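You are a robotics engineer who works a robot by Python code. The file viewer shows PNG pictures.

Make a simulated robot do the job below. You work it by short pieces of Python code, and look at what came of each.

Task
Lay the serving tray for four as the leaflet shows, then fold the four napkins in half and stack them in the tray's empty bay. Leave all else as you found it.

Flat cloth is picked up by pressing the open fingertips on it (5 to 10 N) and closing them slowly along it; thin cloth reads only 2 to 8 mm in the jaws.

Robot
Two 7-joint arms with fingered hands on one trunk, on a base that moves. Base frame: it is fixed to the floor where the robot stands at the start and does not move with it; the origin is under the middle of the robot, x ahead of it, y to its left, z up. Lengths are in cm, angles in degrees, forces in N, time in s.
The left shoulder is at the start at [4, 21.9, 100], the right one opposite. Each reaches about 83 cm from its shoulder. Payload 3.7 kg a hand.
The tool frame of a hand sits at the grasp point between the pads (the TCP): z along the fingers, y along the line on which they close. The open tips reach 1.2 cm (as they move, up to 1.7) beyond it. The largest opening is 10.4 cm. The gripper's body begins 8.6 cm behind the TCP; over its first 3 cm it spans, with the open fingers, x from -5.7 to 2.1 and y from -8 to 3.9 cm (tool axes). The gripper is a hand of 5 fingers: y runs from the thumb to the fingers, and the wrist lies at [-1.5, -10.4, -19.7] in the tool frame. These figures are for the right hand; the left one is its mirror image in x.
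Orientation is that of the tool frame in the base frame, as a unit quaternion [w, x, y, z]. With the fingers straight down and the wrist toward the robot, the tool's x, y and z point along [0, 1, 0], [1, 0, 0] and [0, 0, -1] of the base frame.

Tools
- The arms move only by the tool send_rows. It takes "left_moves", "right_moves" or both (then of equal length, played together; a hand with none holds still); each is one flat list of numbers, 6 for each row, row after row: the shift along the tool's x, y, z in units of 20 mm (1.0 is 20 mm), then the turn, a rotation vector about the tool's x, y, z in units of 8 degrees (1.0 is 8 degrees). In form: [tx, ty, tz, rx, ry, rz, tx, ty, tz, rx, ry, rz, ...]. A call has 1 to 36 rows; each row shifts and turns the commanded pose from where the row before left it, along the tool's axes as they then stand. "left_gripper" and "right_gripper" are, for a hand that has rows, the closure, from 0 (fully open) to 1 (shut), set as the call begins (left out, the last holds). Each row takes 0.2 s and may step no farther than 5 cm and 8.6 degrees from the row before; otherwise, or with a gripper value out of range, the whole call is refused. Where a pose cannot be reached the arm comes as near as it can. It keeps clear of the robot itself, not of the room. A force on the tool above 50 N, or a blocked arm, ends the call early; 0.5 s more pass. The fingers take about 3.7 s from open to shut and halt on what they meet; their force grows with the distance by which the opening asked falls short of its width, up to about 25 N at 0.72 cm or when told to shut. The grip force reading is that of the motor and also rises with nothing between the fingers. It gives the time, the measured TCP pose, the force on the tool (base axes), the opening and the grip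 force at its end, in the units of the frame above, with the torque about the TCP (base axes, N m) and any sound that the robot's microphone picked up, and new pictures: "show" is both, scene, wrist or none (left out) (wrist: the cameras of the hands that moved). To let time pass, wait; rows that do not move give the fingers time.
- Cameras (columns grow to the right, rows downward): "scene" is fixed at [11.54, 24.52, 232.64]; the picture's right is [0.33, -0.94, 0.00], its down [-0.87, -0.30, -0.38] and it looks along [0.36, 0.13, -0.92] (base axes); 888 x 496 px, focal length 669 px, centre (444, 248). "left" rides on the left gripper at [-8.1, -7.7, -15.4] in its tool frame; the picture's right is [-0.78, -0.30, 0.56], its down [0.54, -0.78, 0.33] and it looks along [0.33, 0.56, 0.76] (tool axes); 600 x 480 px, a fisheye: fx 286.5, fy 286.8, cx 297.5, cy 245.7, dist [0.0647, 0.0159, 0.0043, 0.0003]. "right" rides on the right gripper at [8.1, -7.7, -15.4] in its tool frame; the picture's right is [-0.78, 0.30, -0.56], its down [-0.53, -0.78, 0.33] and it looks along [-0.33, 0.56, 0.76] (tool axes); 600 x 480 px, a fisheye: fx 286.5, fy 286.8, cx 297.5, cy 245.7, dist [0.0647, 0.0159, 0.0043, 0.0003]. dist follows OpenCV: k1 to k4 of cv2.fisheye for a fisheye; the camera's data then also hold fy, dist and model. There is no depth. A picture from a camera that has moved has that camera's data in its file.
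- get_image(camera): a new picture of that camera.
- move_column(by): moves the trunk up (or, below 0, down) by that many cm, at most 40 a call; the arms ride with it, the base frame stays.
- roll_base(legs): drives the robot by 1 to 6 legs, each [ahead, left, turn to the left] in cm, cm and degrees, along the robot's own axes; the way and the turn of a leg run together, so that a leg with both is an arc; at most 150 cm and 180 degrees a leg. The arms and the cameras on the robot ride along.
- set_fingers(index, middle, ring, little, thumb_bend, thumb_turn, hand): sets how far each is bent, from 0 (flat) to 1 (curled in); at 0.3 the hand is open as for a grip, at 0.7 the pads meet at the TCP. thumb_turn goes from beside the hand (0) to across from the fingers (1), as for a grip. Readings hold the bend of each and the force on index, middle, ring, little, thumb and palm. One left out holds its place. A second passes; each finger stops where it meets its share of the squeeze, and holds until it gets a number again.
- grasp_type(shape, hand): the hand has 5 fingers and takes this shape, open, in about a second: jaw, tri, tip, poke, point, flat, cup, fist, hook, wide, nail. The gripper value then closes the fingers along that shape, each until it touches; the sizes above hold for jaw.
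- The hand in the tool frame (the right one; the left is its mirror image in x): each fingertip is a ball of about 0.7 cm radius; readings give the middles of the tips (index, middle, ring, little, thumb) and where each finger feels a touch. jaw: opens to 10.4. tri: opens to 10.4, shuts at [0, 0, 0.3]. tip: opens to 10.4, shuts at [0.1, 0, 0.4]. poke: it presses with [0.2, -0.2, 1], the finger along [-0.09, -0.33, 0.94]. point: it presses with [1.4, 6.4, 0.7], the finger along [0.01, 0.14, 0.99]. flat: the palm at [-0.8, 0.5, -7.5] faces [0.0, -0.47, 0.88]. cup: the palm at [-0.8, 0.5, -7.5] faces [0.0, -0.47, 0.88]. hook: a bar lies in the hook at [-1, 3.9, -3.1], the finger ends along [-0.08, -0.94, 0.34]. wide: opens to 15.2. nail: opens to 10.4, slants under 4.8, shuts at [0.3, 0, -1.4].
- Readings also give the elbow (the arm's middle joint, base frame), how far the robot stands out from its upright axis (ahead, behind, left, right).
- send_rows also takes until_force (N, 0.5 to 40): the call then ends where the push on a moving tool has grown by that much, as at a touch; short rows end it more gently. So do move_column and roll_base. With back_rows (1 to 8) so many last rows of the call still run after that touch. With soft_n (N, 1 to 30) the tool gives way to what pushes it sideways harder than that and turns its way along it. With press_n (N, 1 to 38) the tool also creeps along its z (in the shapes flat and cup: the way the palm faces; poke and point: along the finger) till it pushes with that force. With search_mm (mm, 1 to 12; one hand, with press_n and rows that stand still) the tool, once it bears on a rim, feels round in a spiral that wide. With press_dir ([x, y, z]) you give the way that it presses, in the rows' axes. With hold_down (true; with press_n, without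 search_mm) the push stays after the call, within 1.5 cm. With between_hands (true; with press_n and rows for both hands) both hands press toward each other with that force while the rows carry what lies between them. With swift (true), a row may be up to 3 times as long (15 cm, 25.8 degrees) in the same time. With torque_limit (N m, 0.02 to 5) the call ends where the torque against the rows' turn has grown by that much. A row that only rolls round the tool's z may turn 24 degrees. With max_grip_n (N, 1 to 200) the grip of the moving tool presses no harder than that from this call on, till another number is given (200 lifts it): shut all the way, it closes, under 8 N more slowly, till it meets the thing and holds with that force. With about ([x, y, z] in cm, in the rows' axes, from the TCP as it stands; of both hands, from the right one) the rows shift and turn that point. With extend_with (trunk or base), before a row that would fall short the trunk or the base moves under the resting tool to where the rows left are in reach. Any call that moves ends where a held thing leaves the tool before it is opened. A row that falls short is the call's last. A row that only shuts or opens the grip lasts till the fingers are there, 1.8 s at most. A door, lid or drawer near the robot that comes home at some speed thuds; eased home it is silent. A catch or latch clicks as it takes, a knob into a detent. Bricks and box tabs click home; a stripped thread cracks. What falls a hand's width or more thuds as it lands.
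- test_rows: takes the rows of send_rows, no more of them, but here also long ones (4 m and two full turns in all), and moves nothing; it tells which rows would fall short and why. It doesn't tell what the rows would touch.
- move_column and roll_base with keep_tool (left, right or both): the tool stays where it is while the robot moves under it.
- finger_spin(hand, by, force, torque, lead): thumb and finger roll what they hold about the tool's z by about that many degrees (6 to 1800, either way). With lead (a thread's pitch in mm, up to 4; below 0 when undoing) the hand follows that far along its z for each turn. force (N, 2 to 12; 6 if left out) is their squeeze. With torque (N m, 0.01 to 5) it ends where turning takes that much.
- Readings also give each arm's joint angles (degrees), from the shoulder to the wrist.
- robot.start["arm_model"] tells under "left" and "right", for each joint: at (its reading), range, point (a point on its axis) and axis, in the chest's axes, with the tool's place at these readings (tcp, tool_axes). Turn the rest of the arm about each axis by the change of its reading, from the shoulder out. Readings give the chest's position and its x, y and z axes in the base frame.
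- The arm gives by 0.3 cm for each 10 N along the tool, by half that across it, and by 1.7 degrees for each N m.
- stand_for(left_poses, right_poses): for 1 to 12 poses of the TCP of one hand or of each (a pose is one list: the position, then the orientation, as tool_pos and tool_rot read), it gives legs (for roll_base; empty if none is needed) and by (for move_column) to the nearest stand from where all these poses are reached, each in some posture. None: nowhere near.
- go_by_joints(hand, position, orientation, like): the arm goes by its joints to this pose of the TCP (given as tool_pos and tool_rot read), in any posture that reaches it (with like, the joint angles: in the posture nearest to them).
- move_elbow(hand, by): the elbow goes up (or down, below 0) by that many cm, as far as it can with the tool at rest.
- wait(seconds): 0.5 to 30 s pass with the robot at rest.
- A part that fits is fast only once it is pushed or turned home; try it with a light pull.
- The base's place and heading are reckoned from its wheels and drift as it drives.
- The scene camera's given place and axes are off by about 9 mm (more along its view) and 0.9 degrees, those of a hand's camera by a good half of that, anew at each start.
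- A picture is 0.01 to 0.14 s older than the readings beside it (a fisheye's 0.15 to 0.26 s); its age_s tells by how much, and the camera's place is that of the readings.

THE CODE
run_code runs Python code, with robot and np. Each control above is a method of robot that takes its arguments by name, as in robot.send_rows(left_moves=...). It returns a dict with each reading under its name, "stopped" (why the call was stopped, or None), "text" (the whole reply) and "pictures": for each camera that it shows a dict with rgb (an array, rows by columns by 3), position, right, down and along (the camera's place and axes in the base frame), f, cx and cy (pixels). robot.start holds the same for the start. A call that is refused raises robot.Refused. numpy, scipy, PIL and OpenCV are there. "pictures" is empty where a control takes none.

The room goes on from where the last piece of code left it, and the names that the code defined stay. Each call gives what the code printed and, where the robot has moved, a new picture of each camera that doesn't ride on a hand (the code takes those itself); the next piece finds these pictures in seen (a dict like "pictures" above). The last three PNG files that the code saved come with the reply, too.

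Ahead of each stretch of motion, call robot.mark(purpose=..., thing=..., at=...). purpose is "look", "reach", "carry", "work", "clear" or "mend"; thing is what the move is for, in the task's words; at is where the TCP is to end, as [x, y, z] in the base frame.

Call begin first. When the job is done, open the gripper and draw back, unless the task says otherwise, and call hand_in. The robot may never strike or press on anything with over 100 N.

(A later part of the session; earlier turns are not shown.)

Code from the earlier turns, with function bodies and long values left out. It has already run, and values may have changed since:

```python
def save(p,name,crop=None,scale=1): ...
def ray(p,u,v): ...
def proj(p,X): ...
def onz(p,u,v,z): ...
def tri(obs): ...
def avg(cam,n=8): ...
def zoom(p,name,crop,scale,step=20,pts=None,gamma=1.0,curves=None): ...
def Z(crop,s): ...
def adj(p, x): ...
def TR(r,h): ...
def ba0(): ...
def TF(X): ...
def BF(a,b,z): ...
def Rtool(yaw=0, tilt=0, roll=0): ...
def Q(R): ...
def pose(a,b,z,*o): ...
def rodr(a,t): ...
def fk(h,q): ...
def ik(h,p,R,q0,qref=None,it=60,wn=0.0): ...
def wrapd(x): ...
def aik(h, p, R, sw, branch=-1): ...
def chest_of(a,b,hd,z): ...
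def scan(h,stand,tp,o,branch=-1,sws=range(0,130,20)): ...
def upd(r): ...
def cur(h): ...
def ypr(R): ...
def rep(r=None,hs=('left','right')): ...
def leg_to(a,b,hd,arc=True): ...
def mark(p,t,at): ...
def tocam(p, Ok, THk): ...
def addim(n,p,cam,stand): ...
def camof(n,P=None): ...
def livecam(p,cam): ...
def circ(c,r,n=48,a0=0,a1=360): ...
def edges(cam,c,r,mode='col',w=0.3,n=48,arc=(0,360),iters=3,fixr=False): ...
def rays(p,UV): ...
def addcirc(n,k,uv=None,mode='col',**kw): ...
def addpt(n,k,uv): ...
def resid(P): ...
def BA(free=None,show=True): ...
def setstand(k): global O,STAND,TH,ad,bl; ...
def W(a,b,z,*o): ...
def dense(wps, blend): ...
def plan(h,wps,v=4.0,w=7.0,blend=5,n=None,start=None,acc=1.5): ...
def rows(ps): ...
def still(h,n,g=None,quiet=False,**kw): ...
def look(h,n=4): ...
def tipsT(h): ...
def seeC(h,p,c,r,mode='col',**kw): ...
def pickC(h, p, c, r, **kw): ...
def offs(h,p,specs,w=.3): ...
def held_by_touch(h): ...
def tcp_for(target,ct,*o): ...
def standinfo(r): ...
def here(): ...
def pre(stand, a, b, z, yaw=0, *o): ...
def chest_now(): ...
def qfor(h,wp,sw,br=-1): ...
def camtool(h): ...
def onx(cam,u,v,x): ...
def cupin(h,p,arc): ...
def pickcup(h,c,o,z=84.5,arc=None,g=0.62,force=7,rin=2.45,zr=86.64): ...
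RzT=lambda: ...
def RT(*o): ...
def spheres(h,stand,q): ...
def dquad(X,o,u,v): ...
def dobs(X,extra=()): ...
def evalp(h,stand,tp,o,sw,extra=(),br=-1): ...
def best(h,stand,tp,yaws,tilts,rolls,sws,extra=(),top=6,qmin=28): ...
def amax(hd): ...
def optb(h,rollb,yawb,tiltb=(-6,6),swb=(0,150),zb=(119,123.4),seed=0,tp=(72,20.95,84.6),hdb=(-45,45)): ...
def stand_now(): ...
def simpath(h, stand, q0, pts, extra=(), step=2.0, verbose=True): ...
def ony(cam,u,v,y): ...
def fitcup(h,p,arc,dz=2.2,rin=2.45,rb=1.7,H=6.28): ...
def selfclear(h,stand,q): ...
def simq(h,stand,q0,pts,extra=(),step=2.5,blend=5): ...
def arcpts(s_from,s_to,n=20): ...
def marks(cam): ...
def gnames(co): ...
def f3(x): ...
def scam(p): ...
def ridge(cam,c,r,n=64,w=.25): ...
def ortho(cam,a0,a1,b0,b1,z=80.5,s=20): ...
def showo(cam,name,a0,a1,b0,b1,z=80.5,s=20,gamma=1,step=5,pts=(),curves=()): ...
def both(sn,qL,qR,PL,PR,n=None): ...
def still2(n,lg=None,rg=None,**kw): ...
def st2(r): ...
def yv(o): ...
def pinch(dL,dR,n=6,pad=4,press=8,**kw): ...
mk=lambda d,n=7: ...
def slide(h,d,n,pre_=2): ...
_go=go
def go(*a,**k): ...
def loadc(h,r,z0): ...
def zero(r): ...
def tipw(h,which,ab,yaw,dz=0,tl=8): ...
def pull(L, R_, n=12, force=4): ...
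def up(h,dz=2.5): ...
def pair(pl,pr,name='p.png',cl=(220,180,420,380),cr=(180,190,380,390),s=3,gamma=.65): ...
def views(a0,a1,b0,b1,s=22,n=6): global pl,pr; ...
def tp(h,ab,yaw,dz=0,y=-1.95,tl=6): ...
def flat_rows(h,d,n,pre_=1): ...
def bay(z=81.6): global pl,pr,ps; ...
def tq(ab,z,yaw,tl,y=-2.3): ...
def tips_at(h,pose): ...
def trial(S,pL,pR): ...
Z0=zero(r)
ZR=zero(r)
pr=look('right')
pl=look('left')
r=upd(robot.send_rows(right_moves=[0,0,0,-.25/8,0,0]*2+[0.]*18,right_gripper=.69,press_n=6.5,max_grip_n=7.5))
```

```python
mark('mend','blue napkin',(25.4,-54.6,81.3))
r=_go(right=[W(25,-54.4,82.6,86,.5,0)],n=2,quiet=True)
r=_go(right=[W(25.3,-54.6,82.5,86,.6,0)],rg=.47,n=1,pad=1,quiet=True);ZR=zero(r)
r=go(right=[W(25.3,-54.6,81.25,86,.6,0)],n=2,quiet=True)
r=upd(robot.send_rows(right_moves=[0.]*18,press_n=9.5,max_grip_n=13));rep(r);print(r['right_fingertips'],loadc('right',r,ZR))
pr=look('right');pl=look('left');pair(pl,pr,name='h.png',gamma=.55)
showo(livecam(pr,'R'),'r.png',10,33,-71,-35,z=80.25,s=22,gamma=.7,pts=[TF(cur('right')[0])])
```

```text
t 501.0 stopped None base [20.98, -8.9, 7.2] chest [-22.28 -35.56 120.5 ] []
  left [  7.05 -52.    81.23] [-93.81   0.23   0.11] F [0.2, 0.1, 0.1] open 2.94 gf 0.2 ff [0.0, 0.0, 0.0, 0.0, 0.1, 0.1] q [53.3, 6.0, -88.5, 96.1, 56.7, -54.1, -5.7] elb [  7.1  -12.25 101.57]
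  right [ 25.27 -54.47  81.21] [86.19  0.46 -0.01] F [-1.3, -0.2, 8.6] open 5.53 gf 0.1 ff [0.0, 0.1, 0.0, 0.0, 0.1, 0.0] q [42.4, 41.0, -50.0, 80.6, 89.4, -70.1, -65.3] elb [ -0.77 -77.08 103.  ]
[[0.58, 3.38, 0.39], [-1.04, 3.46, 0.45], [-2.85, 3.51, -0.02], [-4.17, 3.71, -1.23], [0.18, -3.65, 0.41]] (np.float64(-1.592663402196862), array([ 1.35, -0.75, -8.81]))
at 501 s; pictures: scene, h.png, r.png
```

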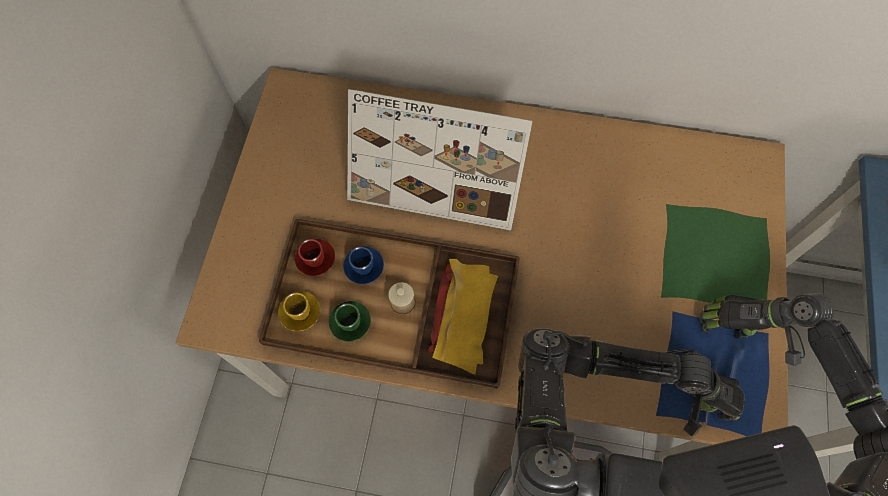

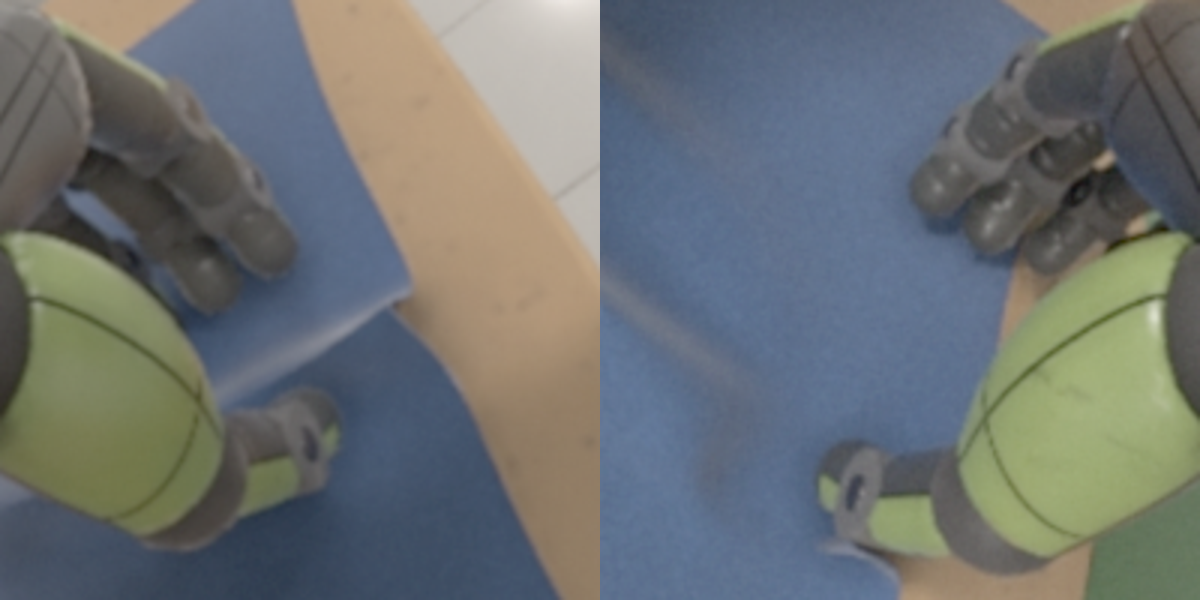

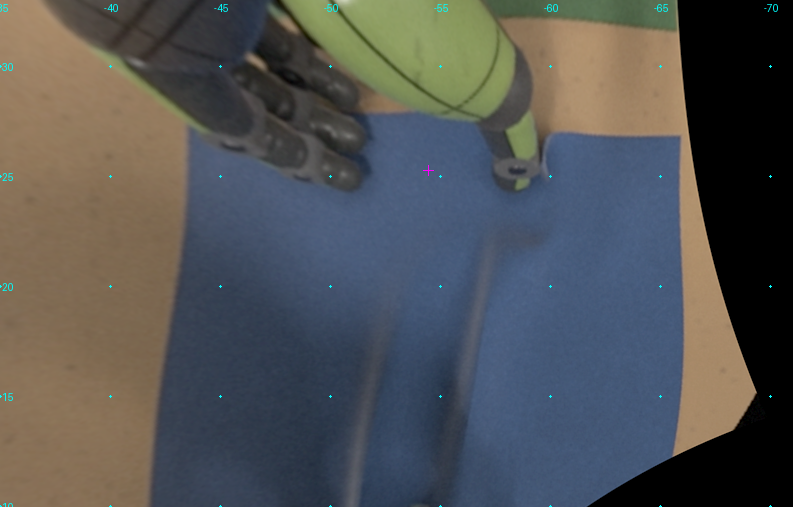

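```python
r=upd(robot.send_rows(right_moves=[0,0,0,-.5/8,0,0]+[0.]*18,right_gripper=.68,press_n=9.5,max_grip_n=13));rep(r);print(r['right_fingertips'],loadc('right',r,ZR))
look('right',4)
views(-3,33,-71,-35);pair(pl,pr,name='h.png',gamma=.55)
```

```text
t 502.3 stopped None base [20.98, -8.89, 7.3] chest [-22.19 -35.53 120.48] []
  left [  7.1  -51.93  81.22] [-93.81   0.23   0.11] F [0.2, 0.1, 0.4] open 2.94 gf 0.2 ff [0.0, 0.0, 0.0, 0.0, 0.3, 0.0] q [53.3, 6.0, -88.5, 96.1, 56.6, -54.2, -5.6] elb [  7.11 -12.15 101.62]
  right [ 25.38 -54.3   81.03] [86.2   1.49 -0.16] F [0.2, 2.7, 6.3] open 2.73 gf 3.4 ff [0.2, 0.0, 0.0, 0.0, 0.0, 0.0] q [41.8, 41.0, -49.5, 80.2, 90.2, -69.6, -66.3] elb [ -0.84 -76.95 102.8 ]
[[0.63, 1.65, 0.29], [-1.04, 2.09, 0.29], [-2.84, 1.67, 0.05], [-4.3, 1.86, -1.19], [0.19, -1.13, 0.09]] (np.float64(1.8312739563494587), array([-0.34,  2.15, -6.45]))
at 502 s; pictures: scene, l.png, r.png, h.png
```

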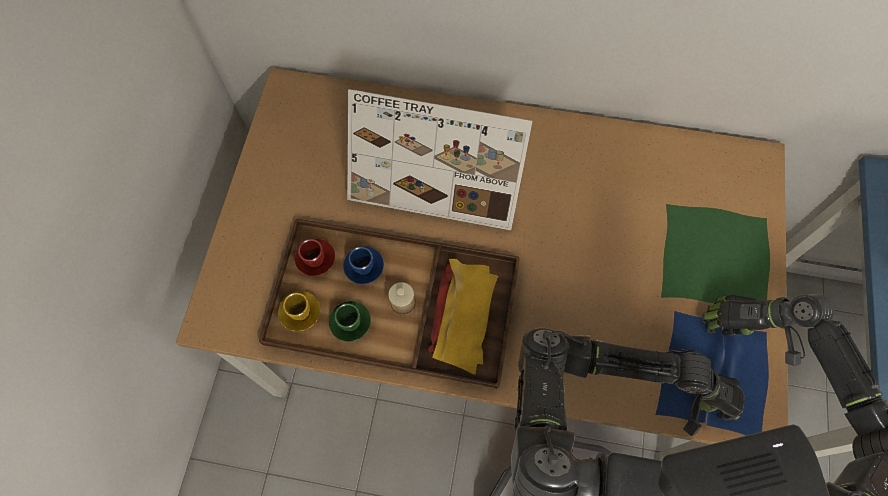

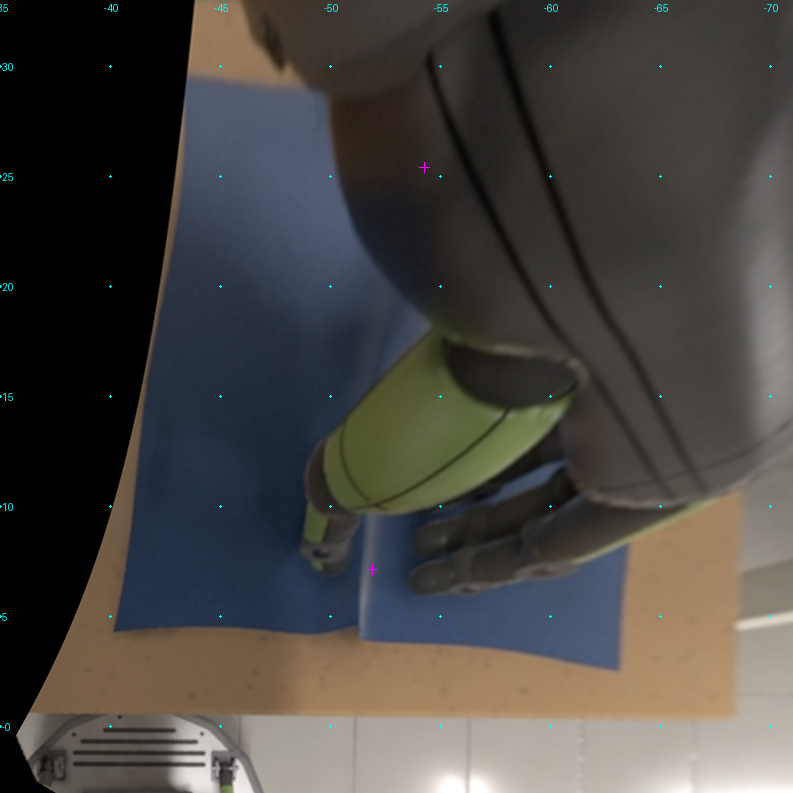

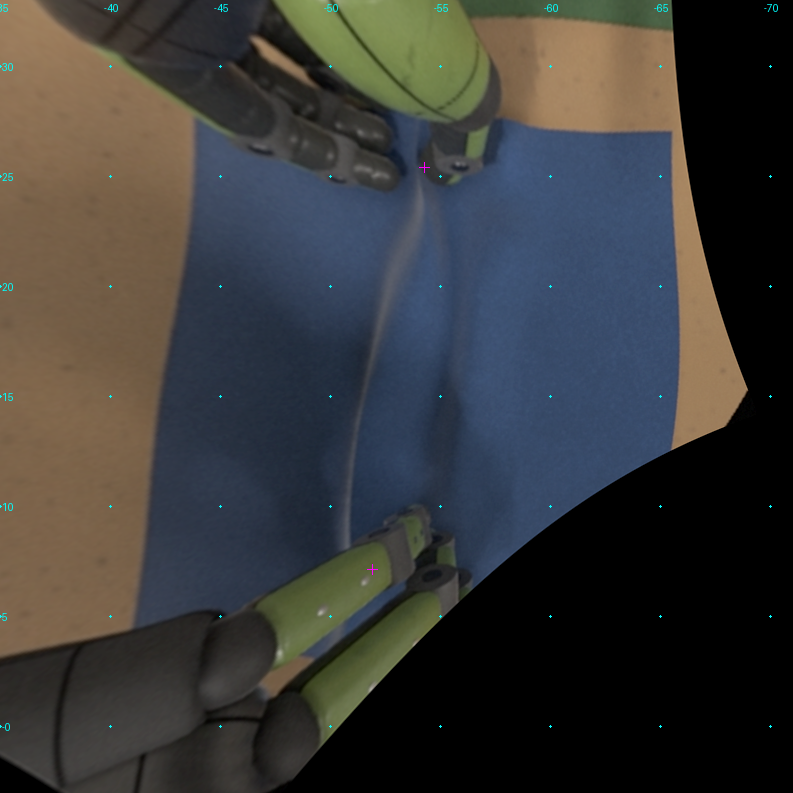

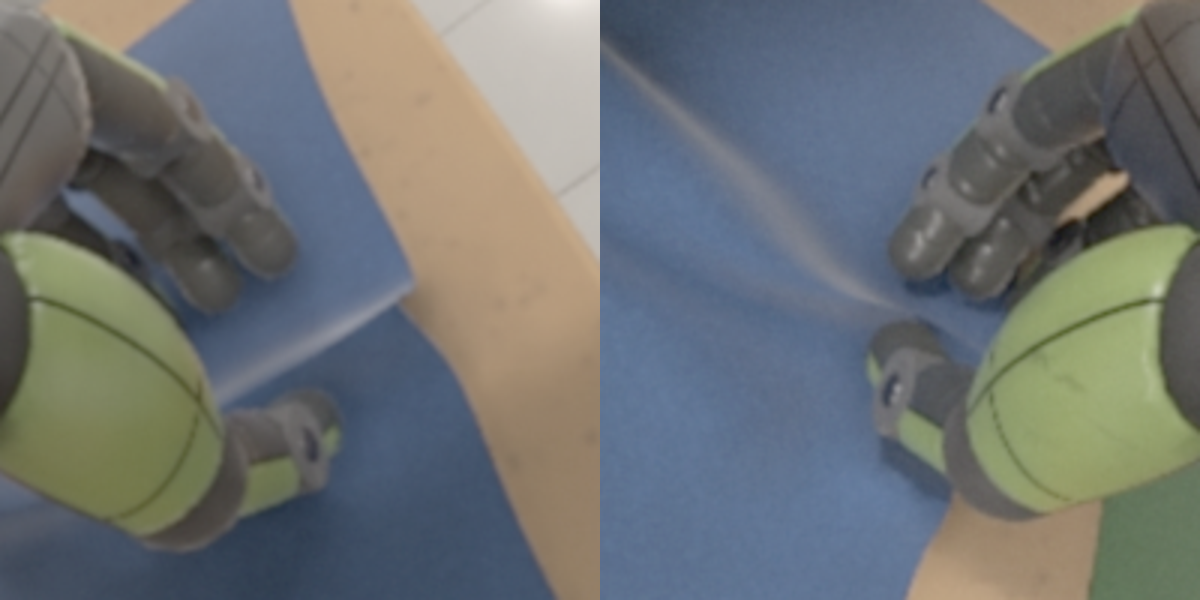

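```python
mark('work','blue napkin',(7.1,-51.9,81.2))
r=upd(robot.send_rows(left_moves=[0.]*24,right_moves=[0.]*24,left_gripper=.86,right_gripper=.86,press_n=6,max_grip_n=7.5));rep(r);st2(r)
print(loadc('left',r,Z0),loadc('right',r,ZR))
look('right',3)
views(-3,33,-71,-35);pair(pl,pr,name='h.png',gamma=.55,cl=(250,200,410,360),cr=(200,200,360,360),s=4)
```

```text
t 503.4 stopped stopped in row 1 (left hand): the held thing left the tool; the commanded pose is now the measured one base [20.98, -8.91, 7.2] chest [-22.11 -35.68 120.47] []
  left [  7.07 -52.01  81.13] [-93.81   0.     0.11] F [-0.1, 0.2, 0.2] open 2.24 gf 7.6 ff [0.1, 0.1, 0.0, 0.1, 0.1, 0.0] q [53.2, 6.1, -88.5, 96.3, 56.5, -54.2, -5.5] elb [  7.11 -12.15 101.62]
  right [ 25.38 -54.43  81.04] [86.08  1.72 -0.05] F [0.2, 0.7, -0.3] open 1.89 gf 7.4 ff [0.1, 0.1, 0.0, 0.0, 0.0, 0.0] q [41.7, 41.0, -49.4, 80.4, 90.3, -69.6, -66.3] elb [ -0.95 -77.04 102.81]
left None [0.03, 0.01, 0.0] [[-0.71, 1.4, 0.38], [1.08, 1.75, 0.22], [2.84, 1.42, -0.05], [4.22, 1.53, -1.14], [-0.07, -0.91, 0.02]] None
right None [-0.05, 0.03, 0.04] [[0.67, 1.17, 0.16], [-1.17, 1.55, 0.17], [-2.78, 1.23, -0.02], [-4.31, 1.43, -1.18], [0.09, -0.74, 0.04]] None
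(np.float64(-10.689765556178424), array([ 0.1 ,  0.01, -0.1 ])) (np.float64(-21.376936549781522), array([-0.2 , -0.01,  0.1 ]))
at 504 s; pictures: scene, l.png, r.png, h.png
```

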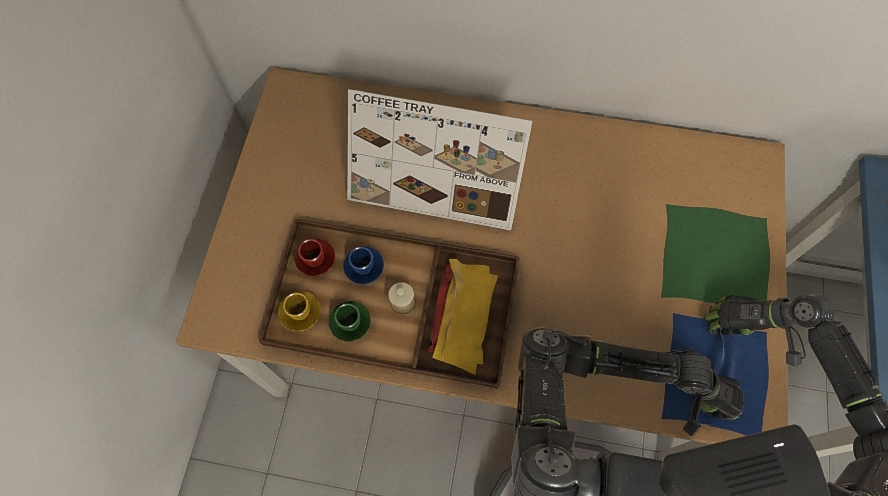

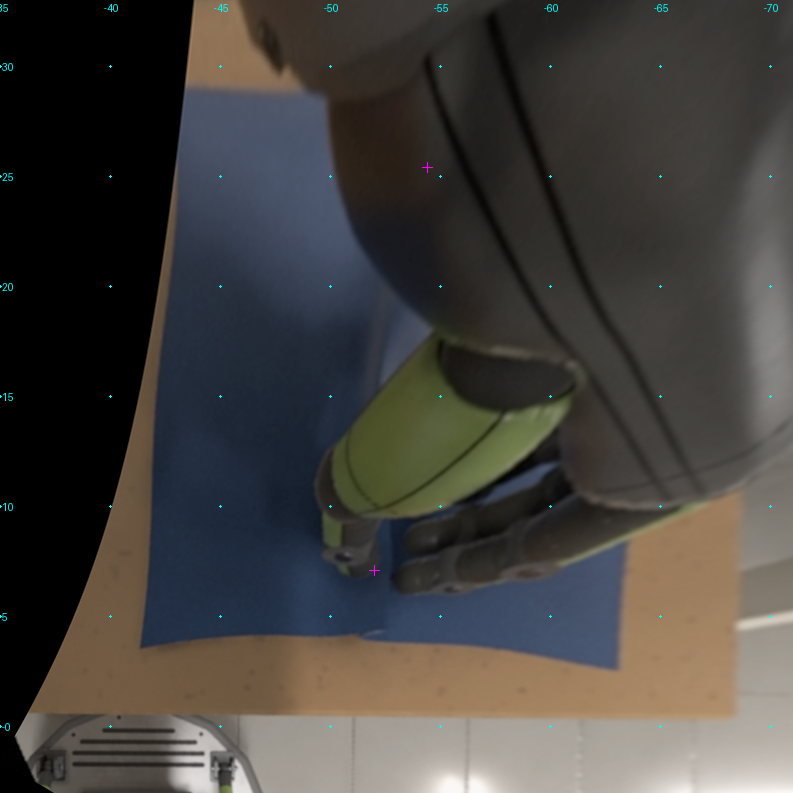

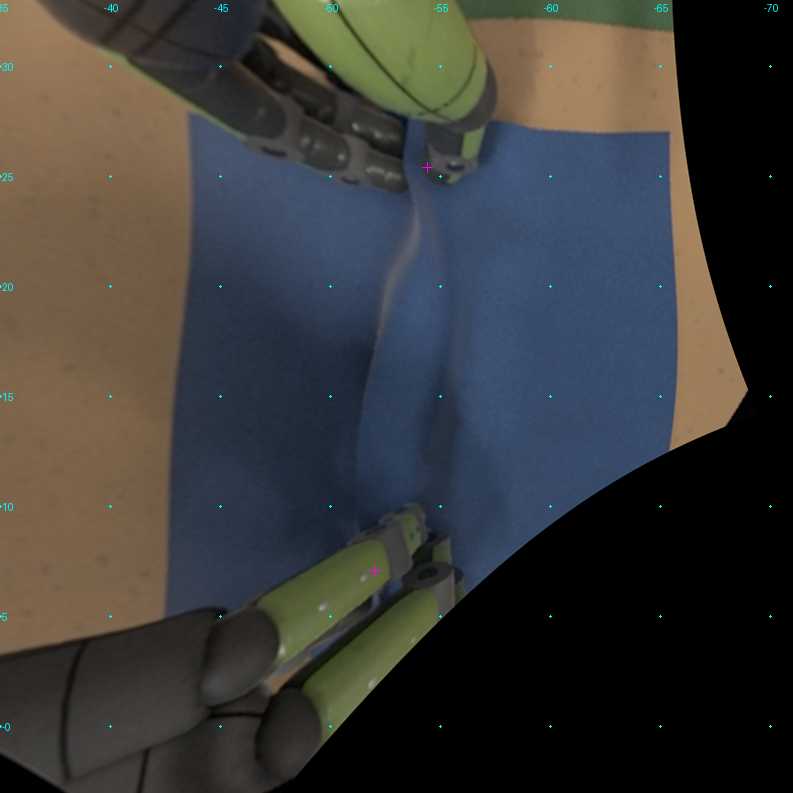

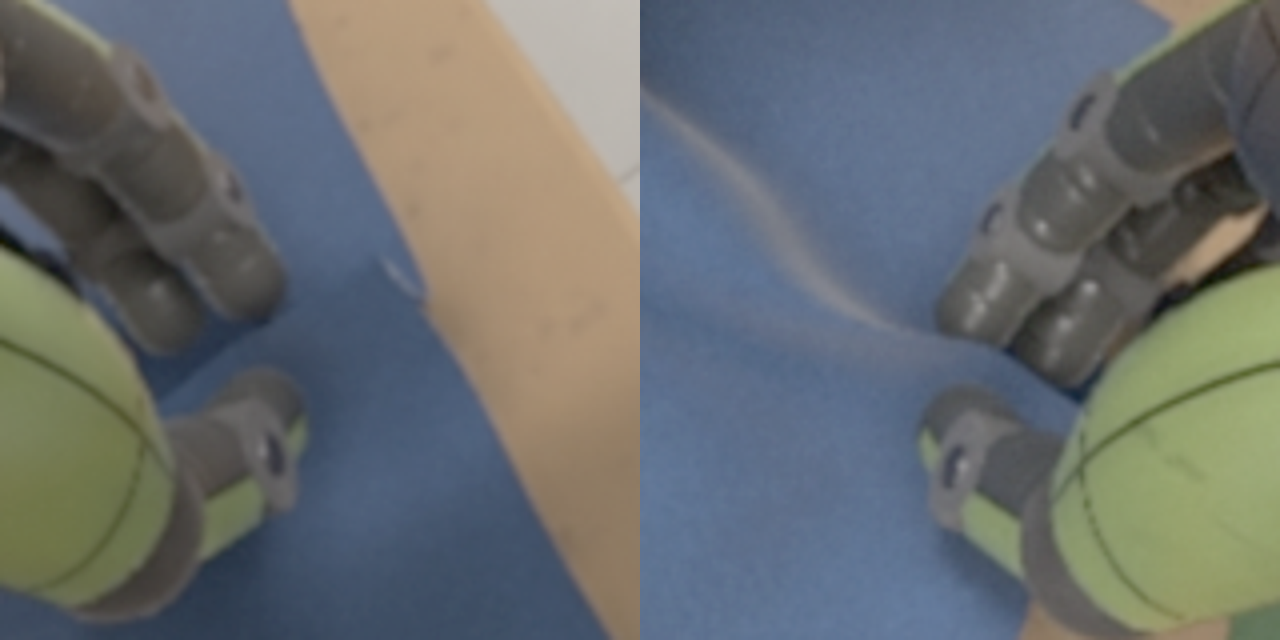

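```python
tl=[0,0,0,-2.7/8,0,0]*2;tr=[0,0,0,-2.2/8,0,0]*2
r=upd(robot.send_rows(left_moves=tl+[0.]*12,right_moves=tr+[0.]*12,press_n=6,max_grip_n=7.5));rep(r);st2(r)
print(loadc('left',r,Z0),loadc('right',r,ZR))
look('right',2)
pl=look('left');pr=look('right');pair(pl,pr,name='h.png',gamma=.55,cl=(250,200,410,360),cr=(200,200,360,360),s=4)
```

```text
t 505.0 stopped None base [20.98, -8.9, 7.2] chest [-22.32 -35.54 120.49] []
  left [  7.02 -52.11  81.29] [-94.04   5.51   0.18] F [0.5, -2.6, 7.6] open 1.54 gf 0.0 ff [0.0, 0.1, 0.1, 0.0, 5.8, 0.1] q [51.2, 8.9, -87.6, 97.4, 57.1, -48.7, -8.7] elb [  6.38 -10.64 100.81]
  right [ 25.4  -54.3   81.14] [86.1   5.96 -0.29] F [-0.7, 0.3, 7.8] open 1.01 gf 1.3 ff [0.0, 0.1, 0.1, 0.1, 2.0, 0.1] q [40.0, 41.0, -47.0, 78.3, 94.5, -69.1, -70.9] elb [ -1.48 -77.06 102.29]
left [None, None, None, None, [-0.42, -1.5, 1.22]] [0.09, 0.06, 0.0] [[-0.58, 1.39, 0.4], [1.15, 1.34, 0.4], [2.75, 1.48, 0.0], [4.34, 1.74, -1.18], [0.0, -1.25, 0.25]] [0.15, -0.51, 7.99]
right [None, None, None, None, [0.38, -0.85, 1.13]] [-0.11, 0.05, 0.02] [[0.55, 1.18, 0.33], [-1.12, 1.24, 0.4], [-2.8, 0.69, 0.11], [-4.19, 0.81, -1.2], [0.11, -0.68, 0.12]] [-0.33, -0.16, 7.97]
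(np.float64(-1.5623320281833128), array([ 0.56,  3.54, -7.19])) (np.float64(-0.5359699017280463), array([ 0.68,  0.48, -8.  ]))
at 505 s; pictures: scene, h.png
```

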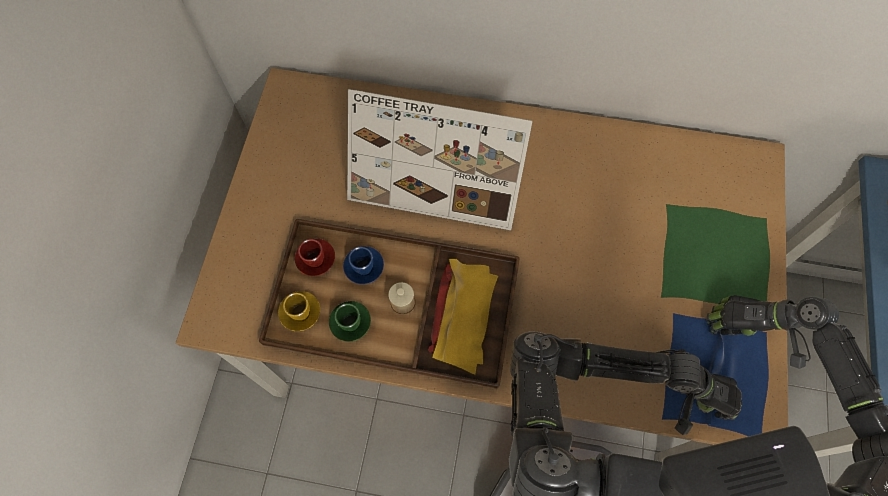

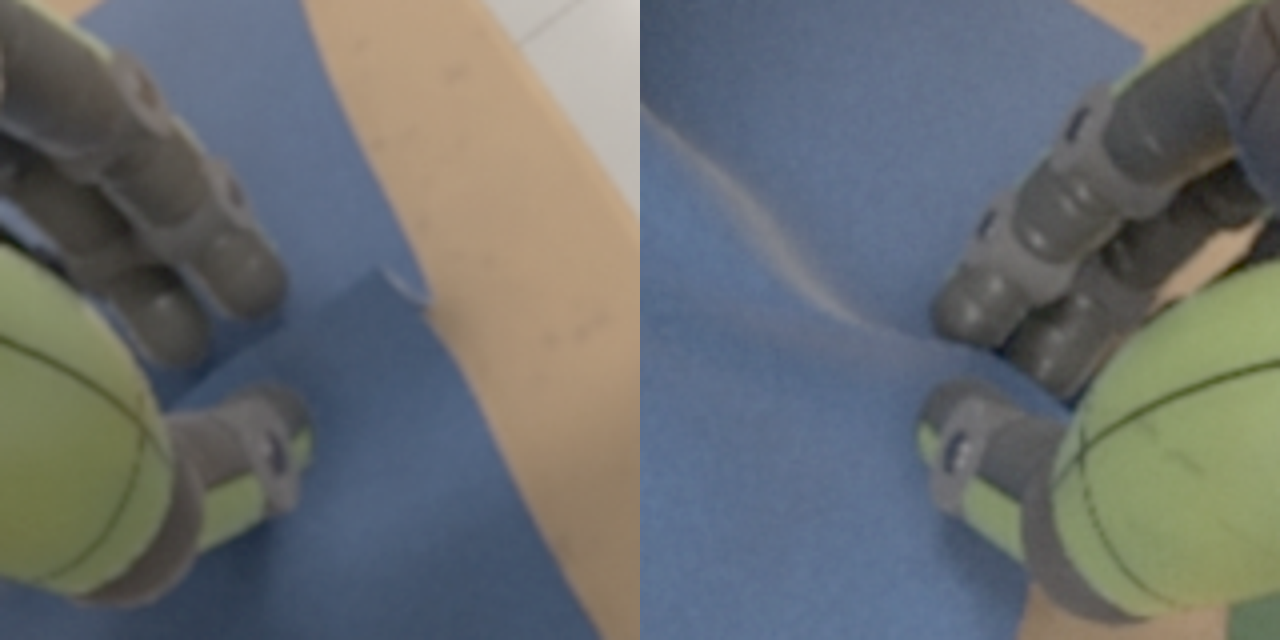

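```python
r=upd(robot.send_rows(right_moves=[0.]*18,right_gripper=1,press_n=5,max_grip_n=7.5));rep(r);st2(r)
pl=look('left');pr=look('right');pair(pl,pr,name='h.png',gamma=.55,cl=(250,200,410,360),cr=(200,200,360,360),s=4)
```

```text
t 506.1 stopped None base [20.98, -8.9, 7.2] chest [-22.28 -35.67 120.47] []
  left [  7.   -52.27  81.36] [-94.04   5.63   0.18] F [0.2, -5.0, 8.2] open 1.57 gf 0.1 ff [0.0, 0.0, 0.1, 0.0, 7.6, 0.0] q [51.2, 8.9, -87.5, 97.5, 57.1, -48.6, -8.6] elb [  6.38 -10.64 100.81]
  right [ 25.38 -54.41  81.12] [86.1   5.84 -0.29] F [0.3, -1.4, 4.8] open 0.7 gf 7.8 ff [0.0, 0.0, 0.1, 0.0, 0.9, 0.0] q [40.0, 41.1, -47.0, 78.5, 94.3, -69.1, -70.7] elb [ -1.47 -77.07 102.4 ]
left [None, None, None, None, [-0.31, -1.68, 1.31]] [0.1, 0.07, 0.01] [[-0.58, 1.39, 0.4], [1.15, 1.34, 0.4], [2.75, 1.48, 0.0], [4.34, 1.74, -1.18], [0.08, -1.38, 0.25]] [0.43, -4.34, 7.88]
right [None, None, None, None, [0.45, -0.83, 1.08]] [-0.12, 0.07, 0.06] [[0.62, 0.86, 0.32], [-1.16, 0.82, 0.4], [-2.79, 0.58, 0.13], [-4.34, 0.83, -1.23], [0.07, -0.63, 0.09]] [-0.03, -0.97, 5.12]
at 507 s; pictures: scene, h.png
```

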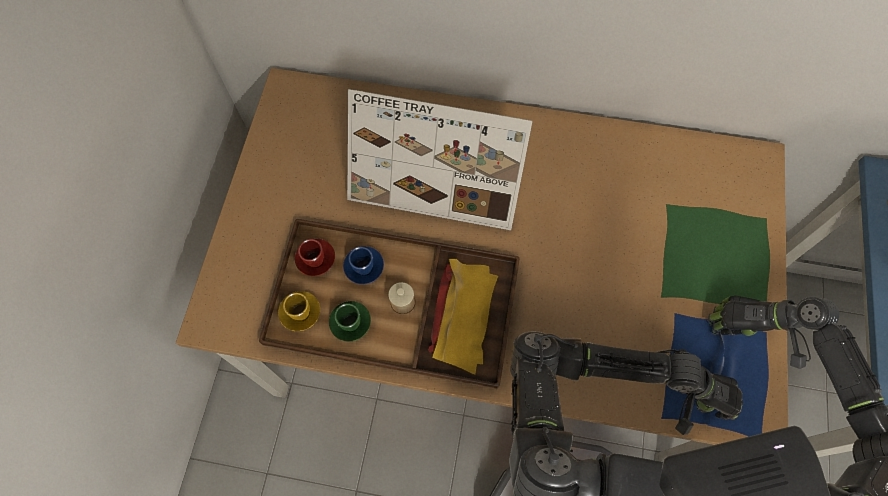

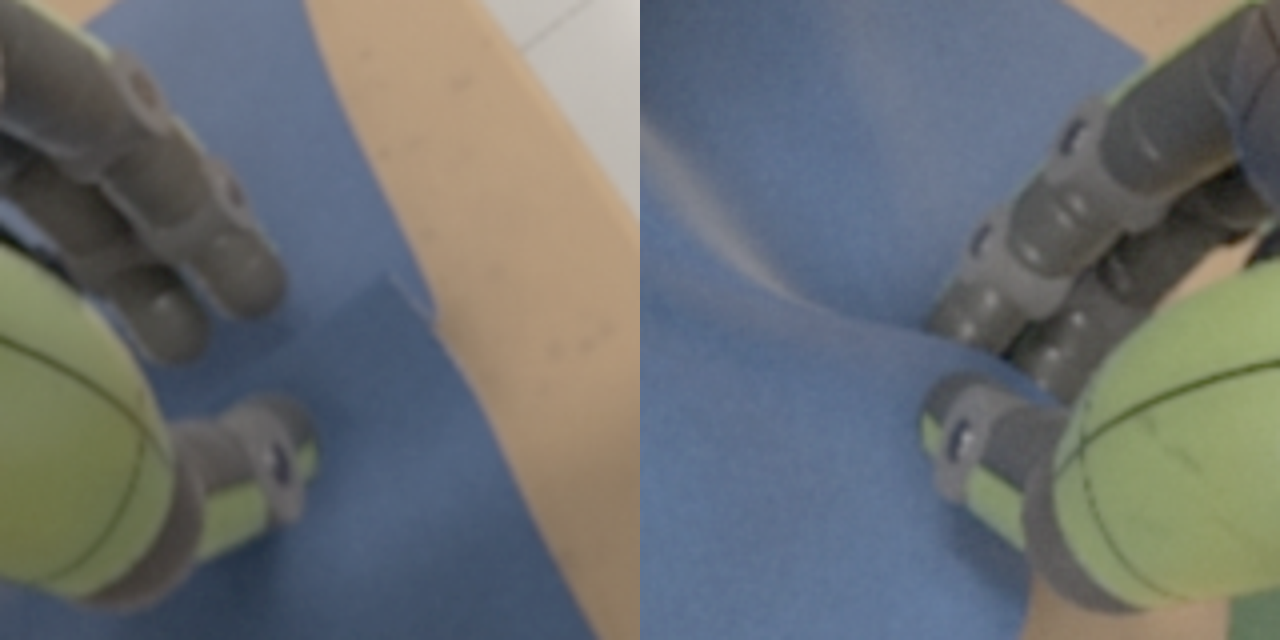

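```python
mark('work','blue napkin',(25,-54.4,85.6))
r=_go(left=[W(7.3,-52,85,-94,1,0)],right=[W(25.0,-54.4,85.6,86,4,0)],n=8,acc=.3,max_grip_n=6.5);st2(r)
views(-3,33,-71,-35);pair(pl,pr,name='h.png',gamma=.55,cl=(200,180,420,400),cr=(140,180,360,400),s=3)
```

```text
t 509.0 stopped None base [20.98, -8.9, 7.2] chest [-22.14 -35.6  120.47] []
  left [  7.43 -51.66  84.5 ] [-93.81   0.8   -0.14] F [0.0, 0.2, -0.3] open 1.65 gf 0.1 ff [0.0, 0.1, 0.0, 0.1, 0.0, 0.0] q [55.8, 7.0, -86.1, 100.0, 58.9, -57.1, -4.0] elb [  7.99 -11.67 102.8 ]
  right [ 24.98 -54.37  85.31] [86.19  4.02  0.1 ] F [0.3, 0.5, -0.4] open 0.38 gf 6.6 ff [0.0, 0.0, 0.0, 0.0, 0.0, 0.0] q [42.9, 43.7, -46.6, 85.3, 93.4, -72.5, -63.2] elb [ -1.22 -78.24 103.9 ]
left None [-0.02, 0.03, -0.01] [[-0.58, 1.39, 0.4], [1.15, 1.34, 0.4], [2.75, 1.48, 0.0], [4.34, 1.74, -1.18], [-0.03, -1.59, 0.29]] None
right None [-0.04, 0.05, 0.04] [[0.62, 0.86, 0.32], [-1.04, 0.74, 0.4], [-2.85, 0.33, 0.09], [-4.3, 0.57, -1.18], [0.08, -0.55, 0.17]] None
at 509 s; pictures: scene, l.png, r.png, h.png
```

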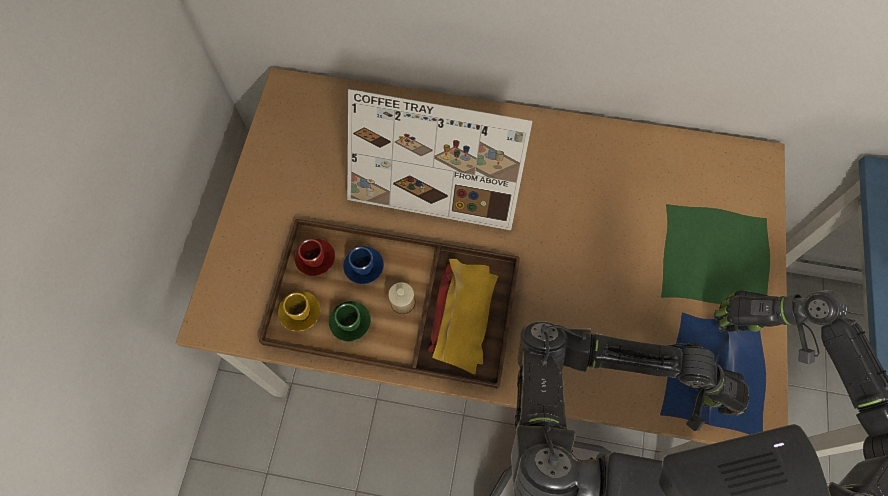

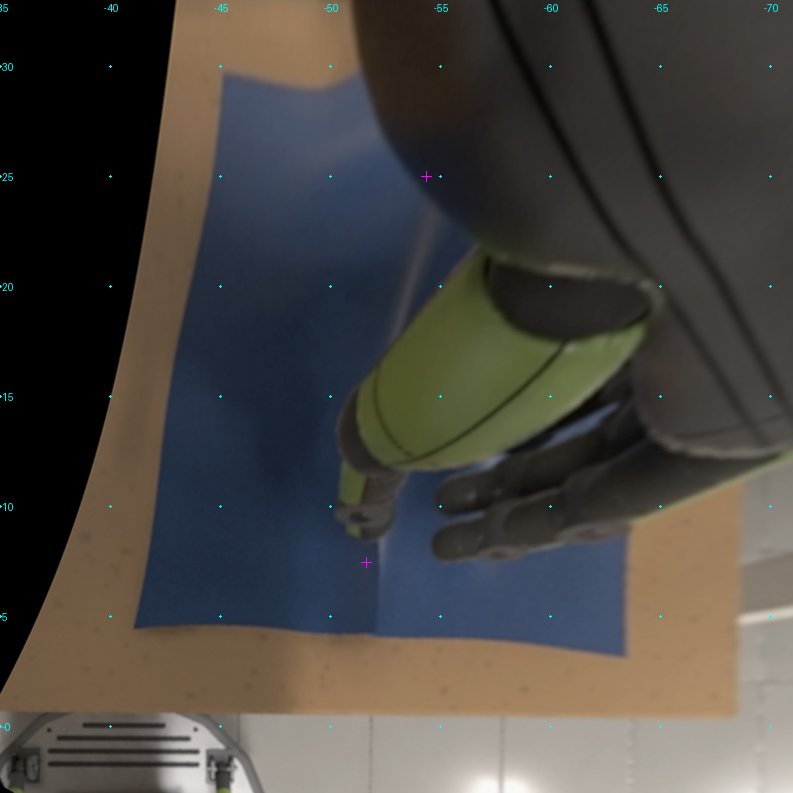

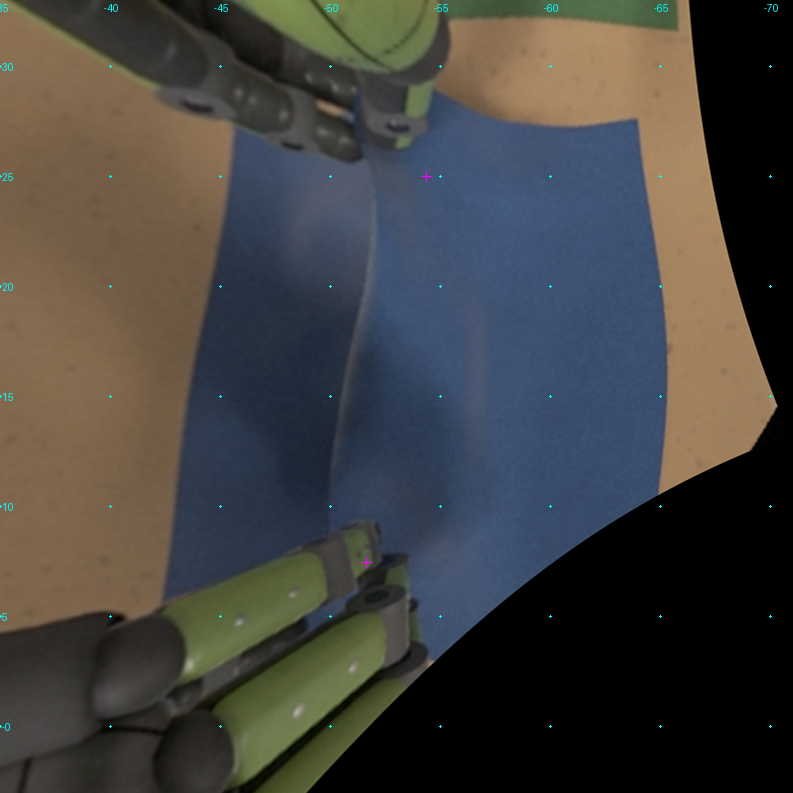

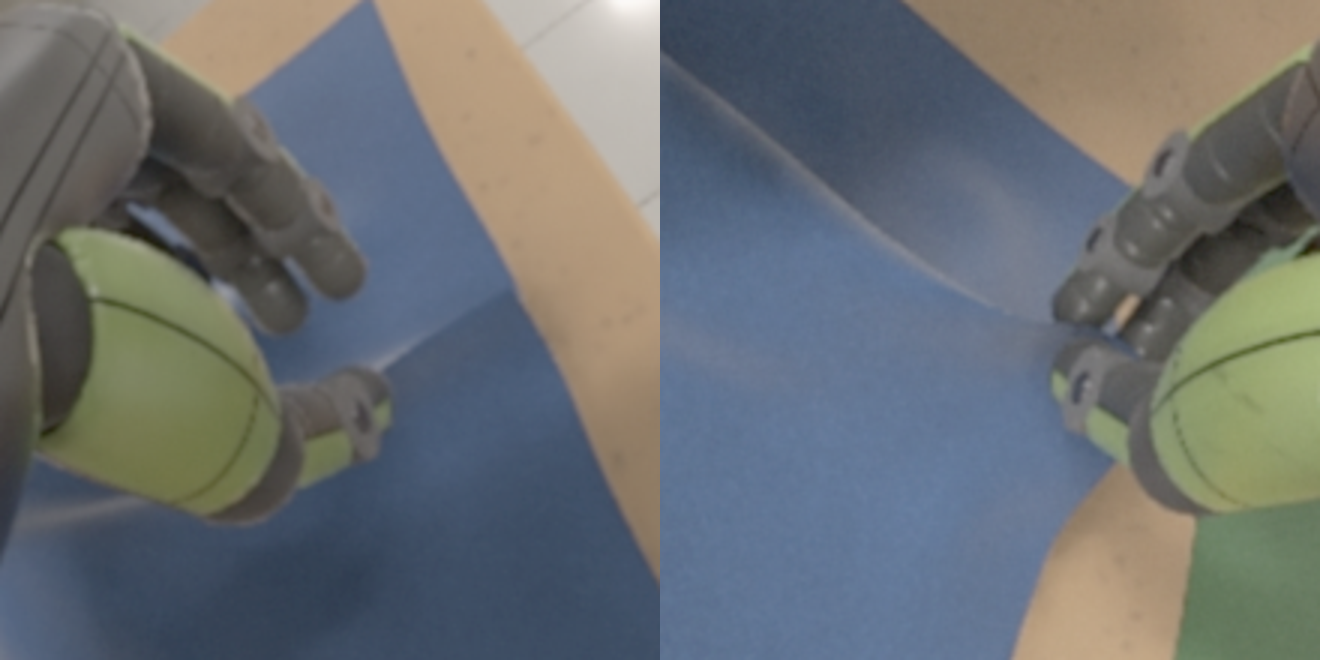

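```python
mark('reach','blue napkin',(7.4,-52.5,81.3))
r=_go(left=[W(7.4,-52.4,84.2,-94,-.3,0)],lg=.56,n=1,pad=1,quiet=True);ZL=zero(r)
r=_go(left=[W(7.4,-52.45,81.3,-94,-.3,0)],n=4,acc=.5,quiet=True)
r=upd(robot.send_rows(left_moves=[0.]*18,press_n=5.5));rep(r);print(r['left_fingertips'],loadc('left',r,ZL))
views(-3,33,-71,-35);pair(pl,pr,name='h.png',gamma=.55,cl=(200,180,420,400),cr=(140,180,360,400),s=3)
```

```text
t 511.6 stopped None base [20.98, -8.89, 7.2] chest [-22.2  -35.56 120.48] []
  left [  7.38 -52.51  81.2 ] [-94.27  -0.34   0.01] F [-0.3, 1.2, 7.0] open 4.55 gf 0.0 ff [0.0, 0.1, 0.0, 0.1, 0.5, 0.0] q [53.5, 4.6, -88.2, 94.3, 57.5, -54.7, -6.7] elb [  7.21 -12.95 101.69]
  right [ 24.96 -54.35  85.3 ] [86.19  4.02  0.1 ] F [0.3, 0.6, -0.4] open 0.38 gf 5.6 ff [0.0, 0.0, 0.1, 0.0, 0.0, 0.0] q [42.9, 43.7, -46.6, 85.2, 93.4, -72.5, -63.3] elb [ -1.22 -78.24 103.9 ]
[[-0.56, 2.98, 0.37], [1.05, 2.93, 0.42], [2.92, 3.05, -0.03], [4.38, 3.38, -1.27], [0.02, -3.09, 0.32]] (np.float64(0.72611162156852), array([-0.14, -1.05, -7.09]))
at 512 s; pictures: scene, l.png, r.png, h.png
```

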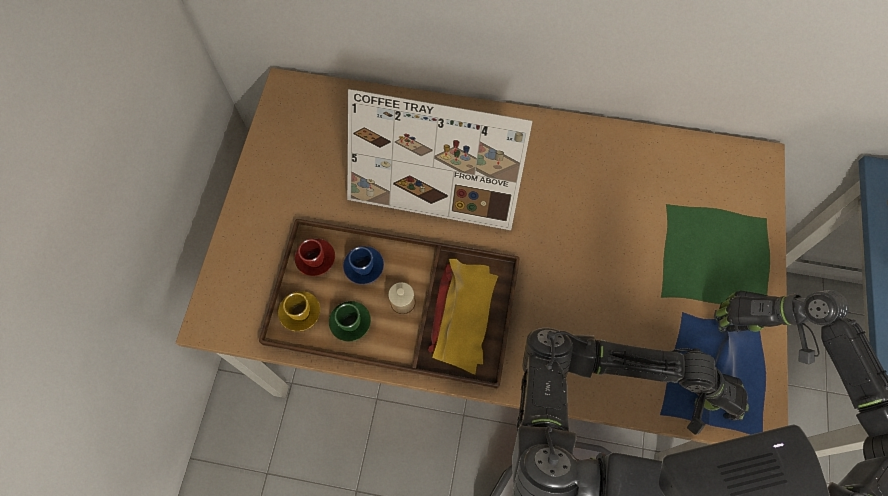

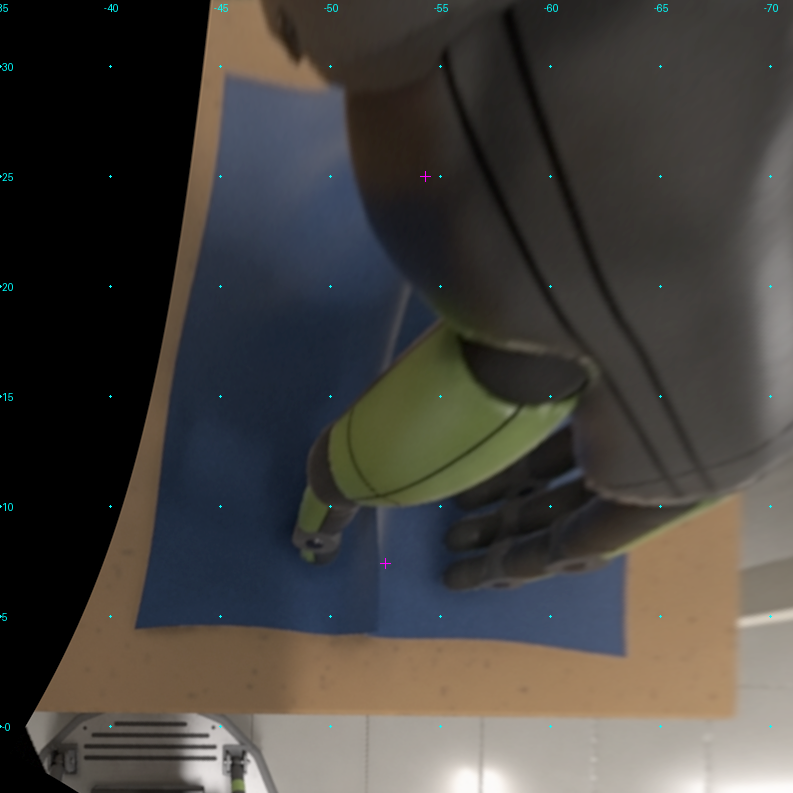

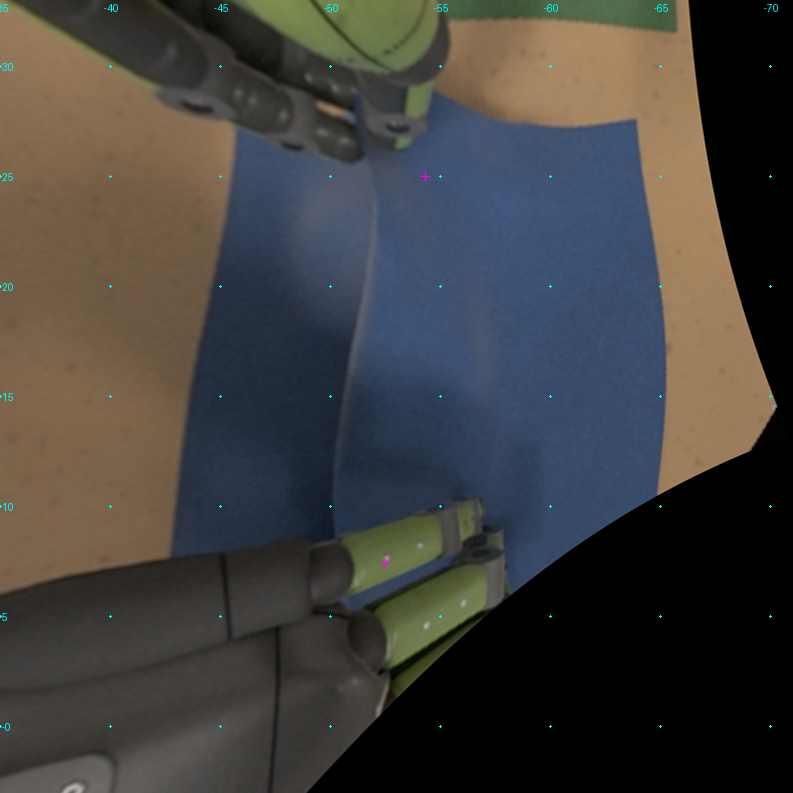

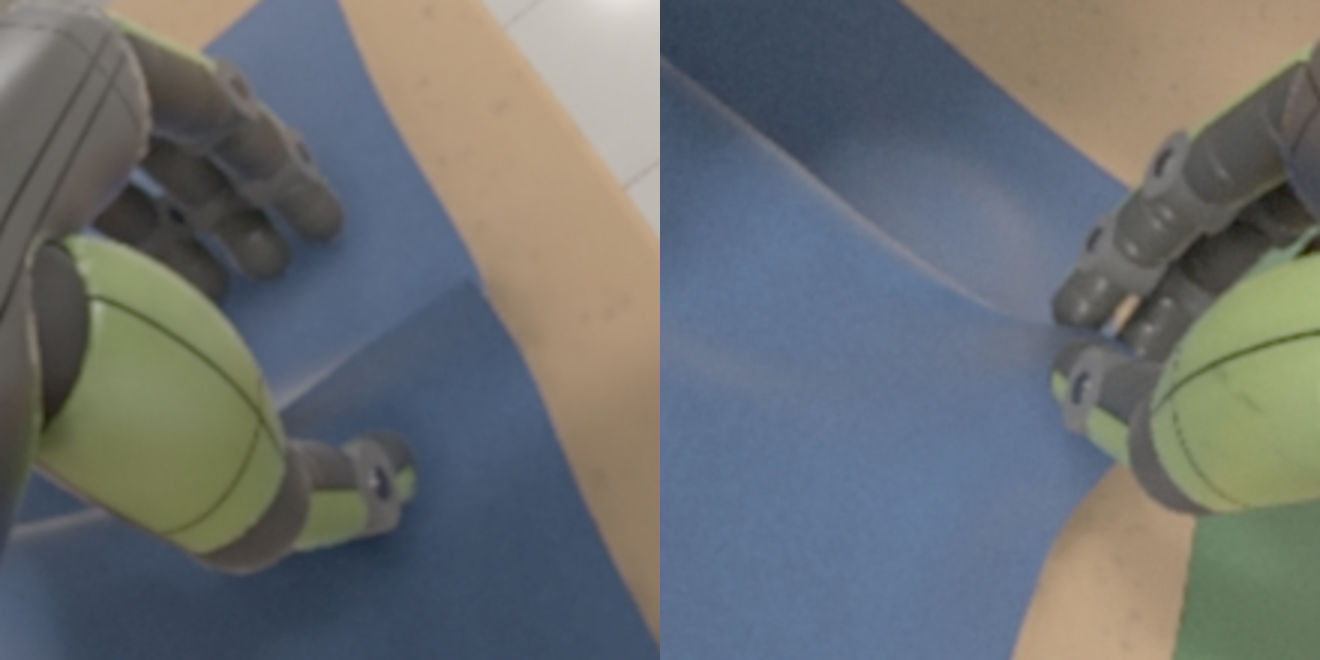

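```python
mark('work','blue napkin',(7.4,-52.5,81.2))
r=upd(robot.send_rows(left_moves=[0,0,0,-.4/8,0,0]+[0.]*18,left_gripper=.8,press_n=6.5,max_grip_n=7.5));rep(r);print(r['left_fingertips'],loadc('left',r,ZL))
look('left',3)
views(-3,33,-71,-35);pair(pl,pr,name='h.png',gamma=.55,cl=(250,200,410,360),cr=(200,200,360,360),s=4)
```

```text
t 512.9 stopped None base [20.98, -8.9, 7.2] chest [-22.18 -35.61 120.48] []
  left [  7.34 -52.73  81.19] [-94.38   0.46  -0.01] F [-0.3, -2.7, 4.8] open 1.99 gf 4.8 ff [0.0, 0.0, 0.0, 0.1, 0.0, 0.1] q [53.2, 4.9, -88.1, 94.4, 57.6, -53.8, -7.2] elb [  7.13 -12.84 101.6 ]
  right [ 24.97 -54.35  85.31] [86.19  4.13  0.1 ] F [0.0, 0.5, -0.4] open 0.38 gf 6.7 ff [0.0, 0.1, 0.1, 0.1, 0.1, 0.0] q [42.9, 43.6, -46.7, 85.2, 93.4, -72.5, -63.2] elb [ -1.22 -78.24 103.9 ]
[[-0.51, 1.67, 0.38], [1.14, 1.61, 0.3], [2.81, 1.32, 0.04], [4.19, 1.49, -1.26], [-0.1, -1.04, 0.09]] (np.float64(1.313489381189095), array([-0.35,  2.92, -4.88]))
at 513 s; pictures: scene, l.png, r.png, h.png
```

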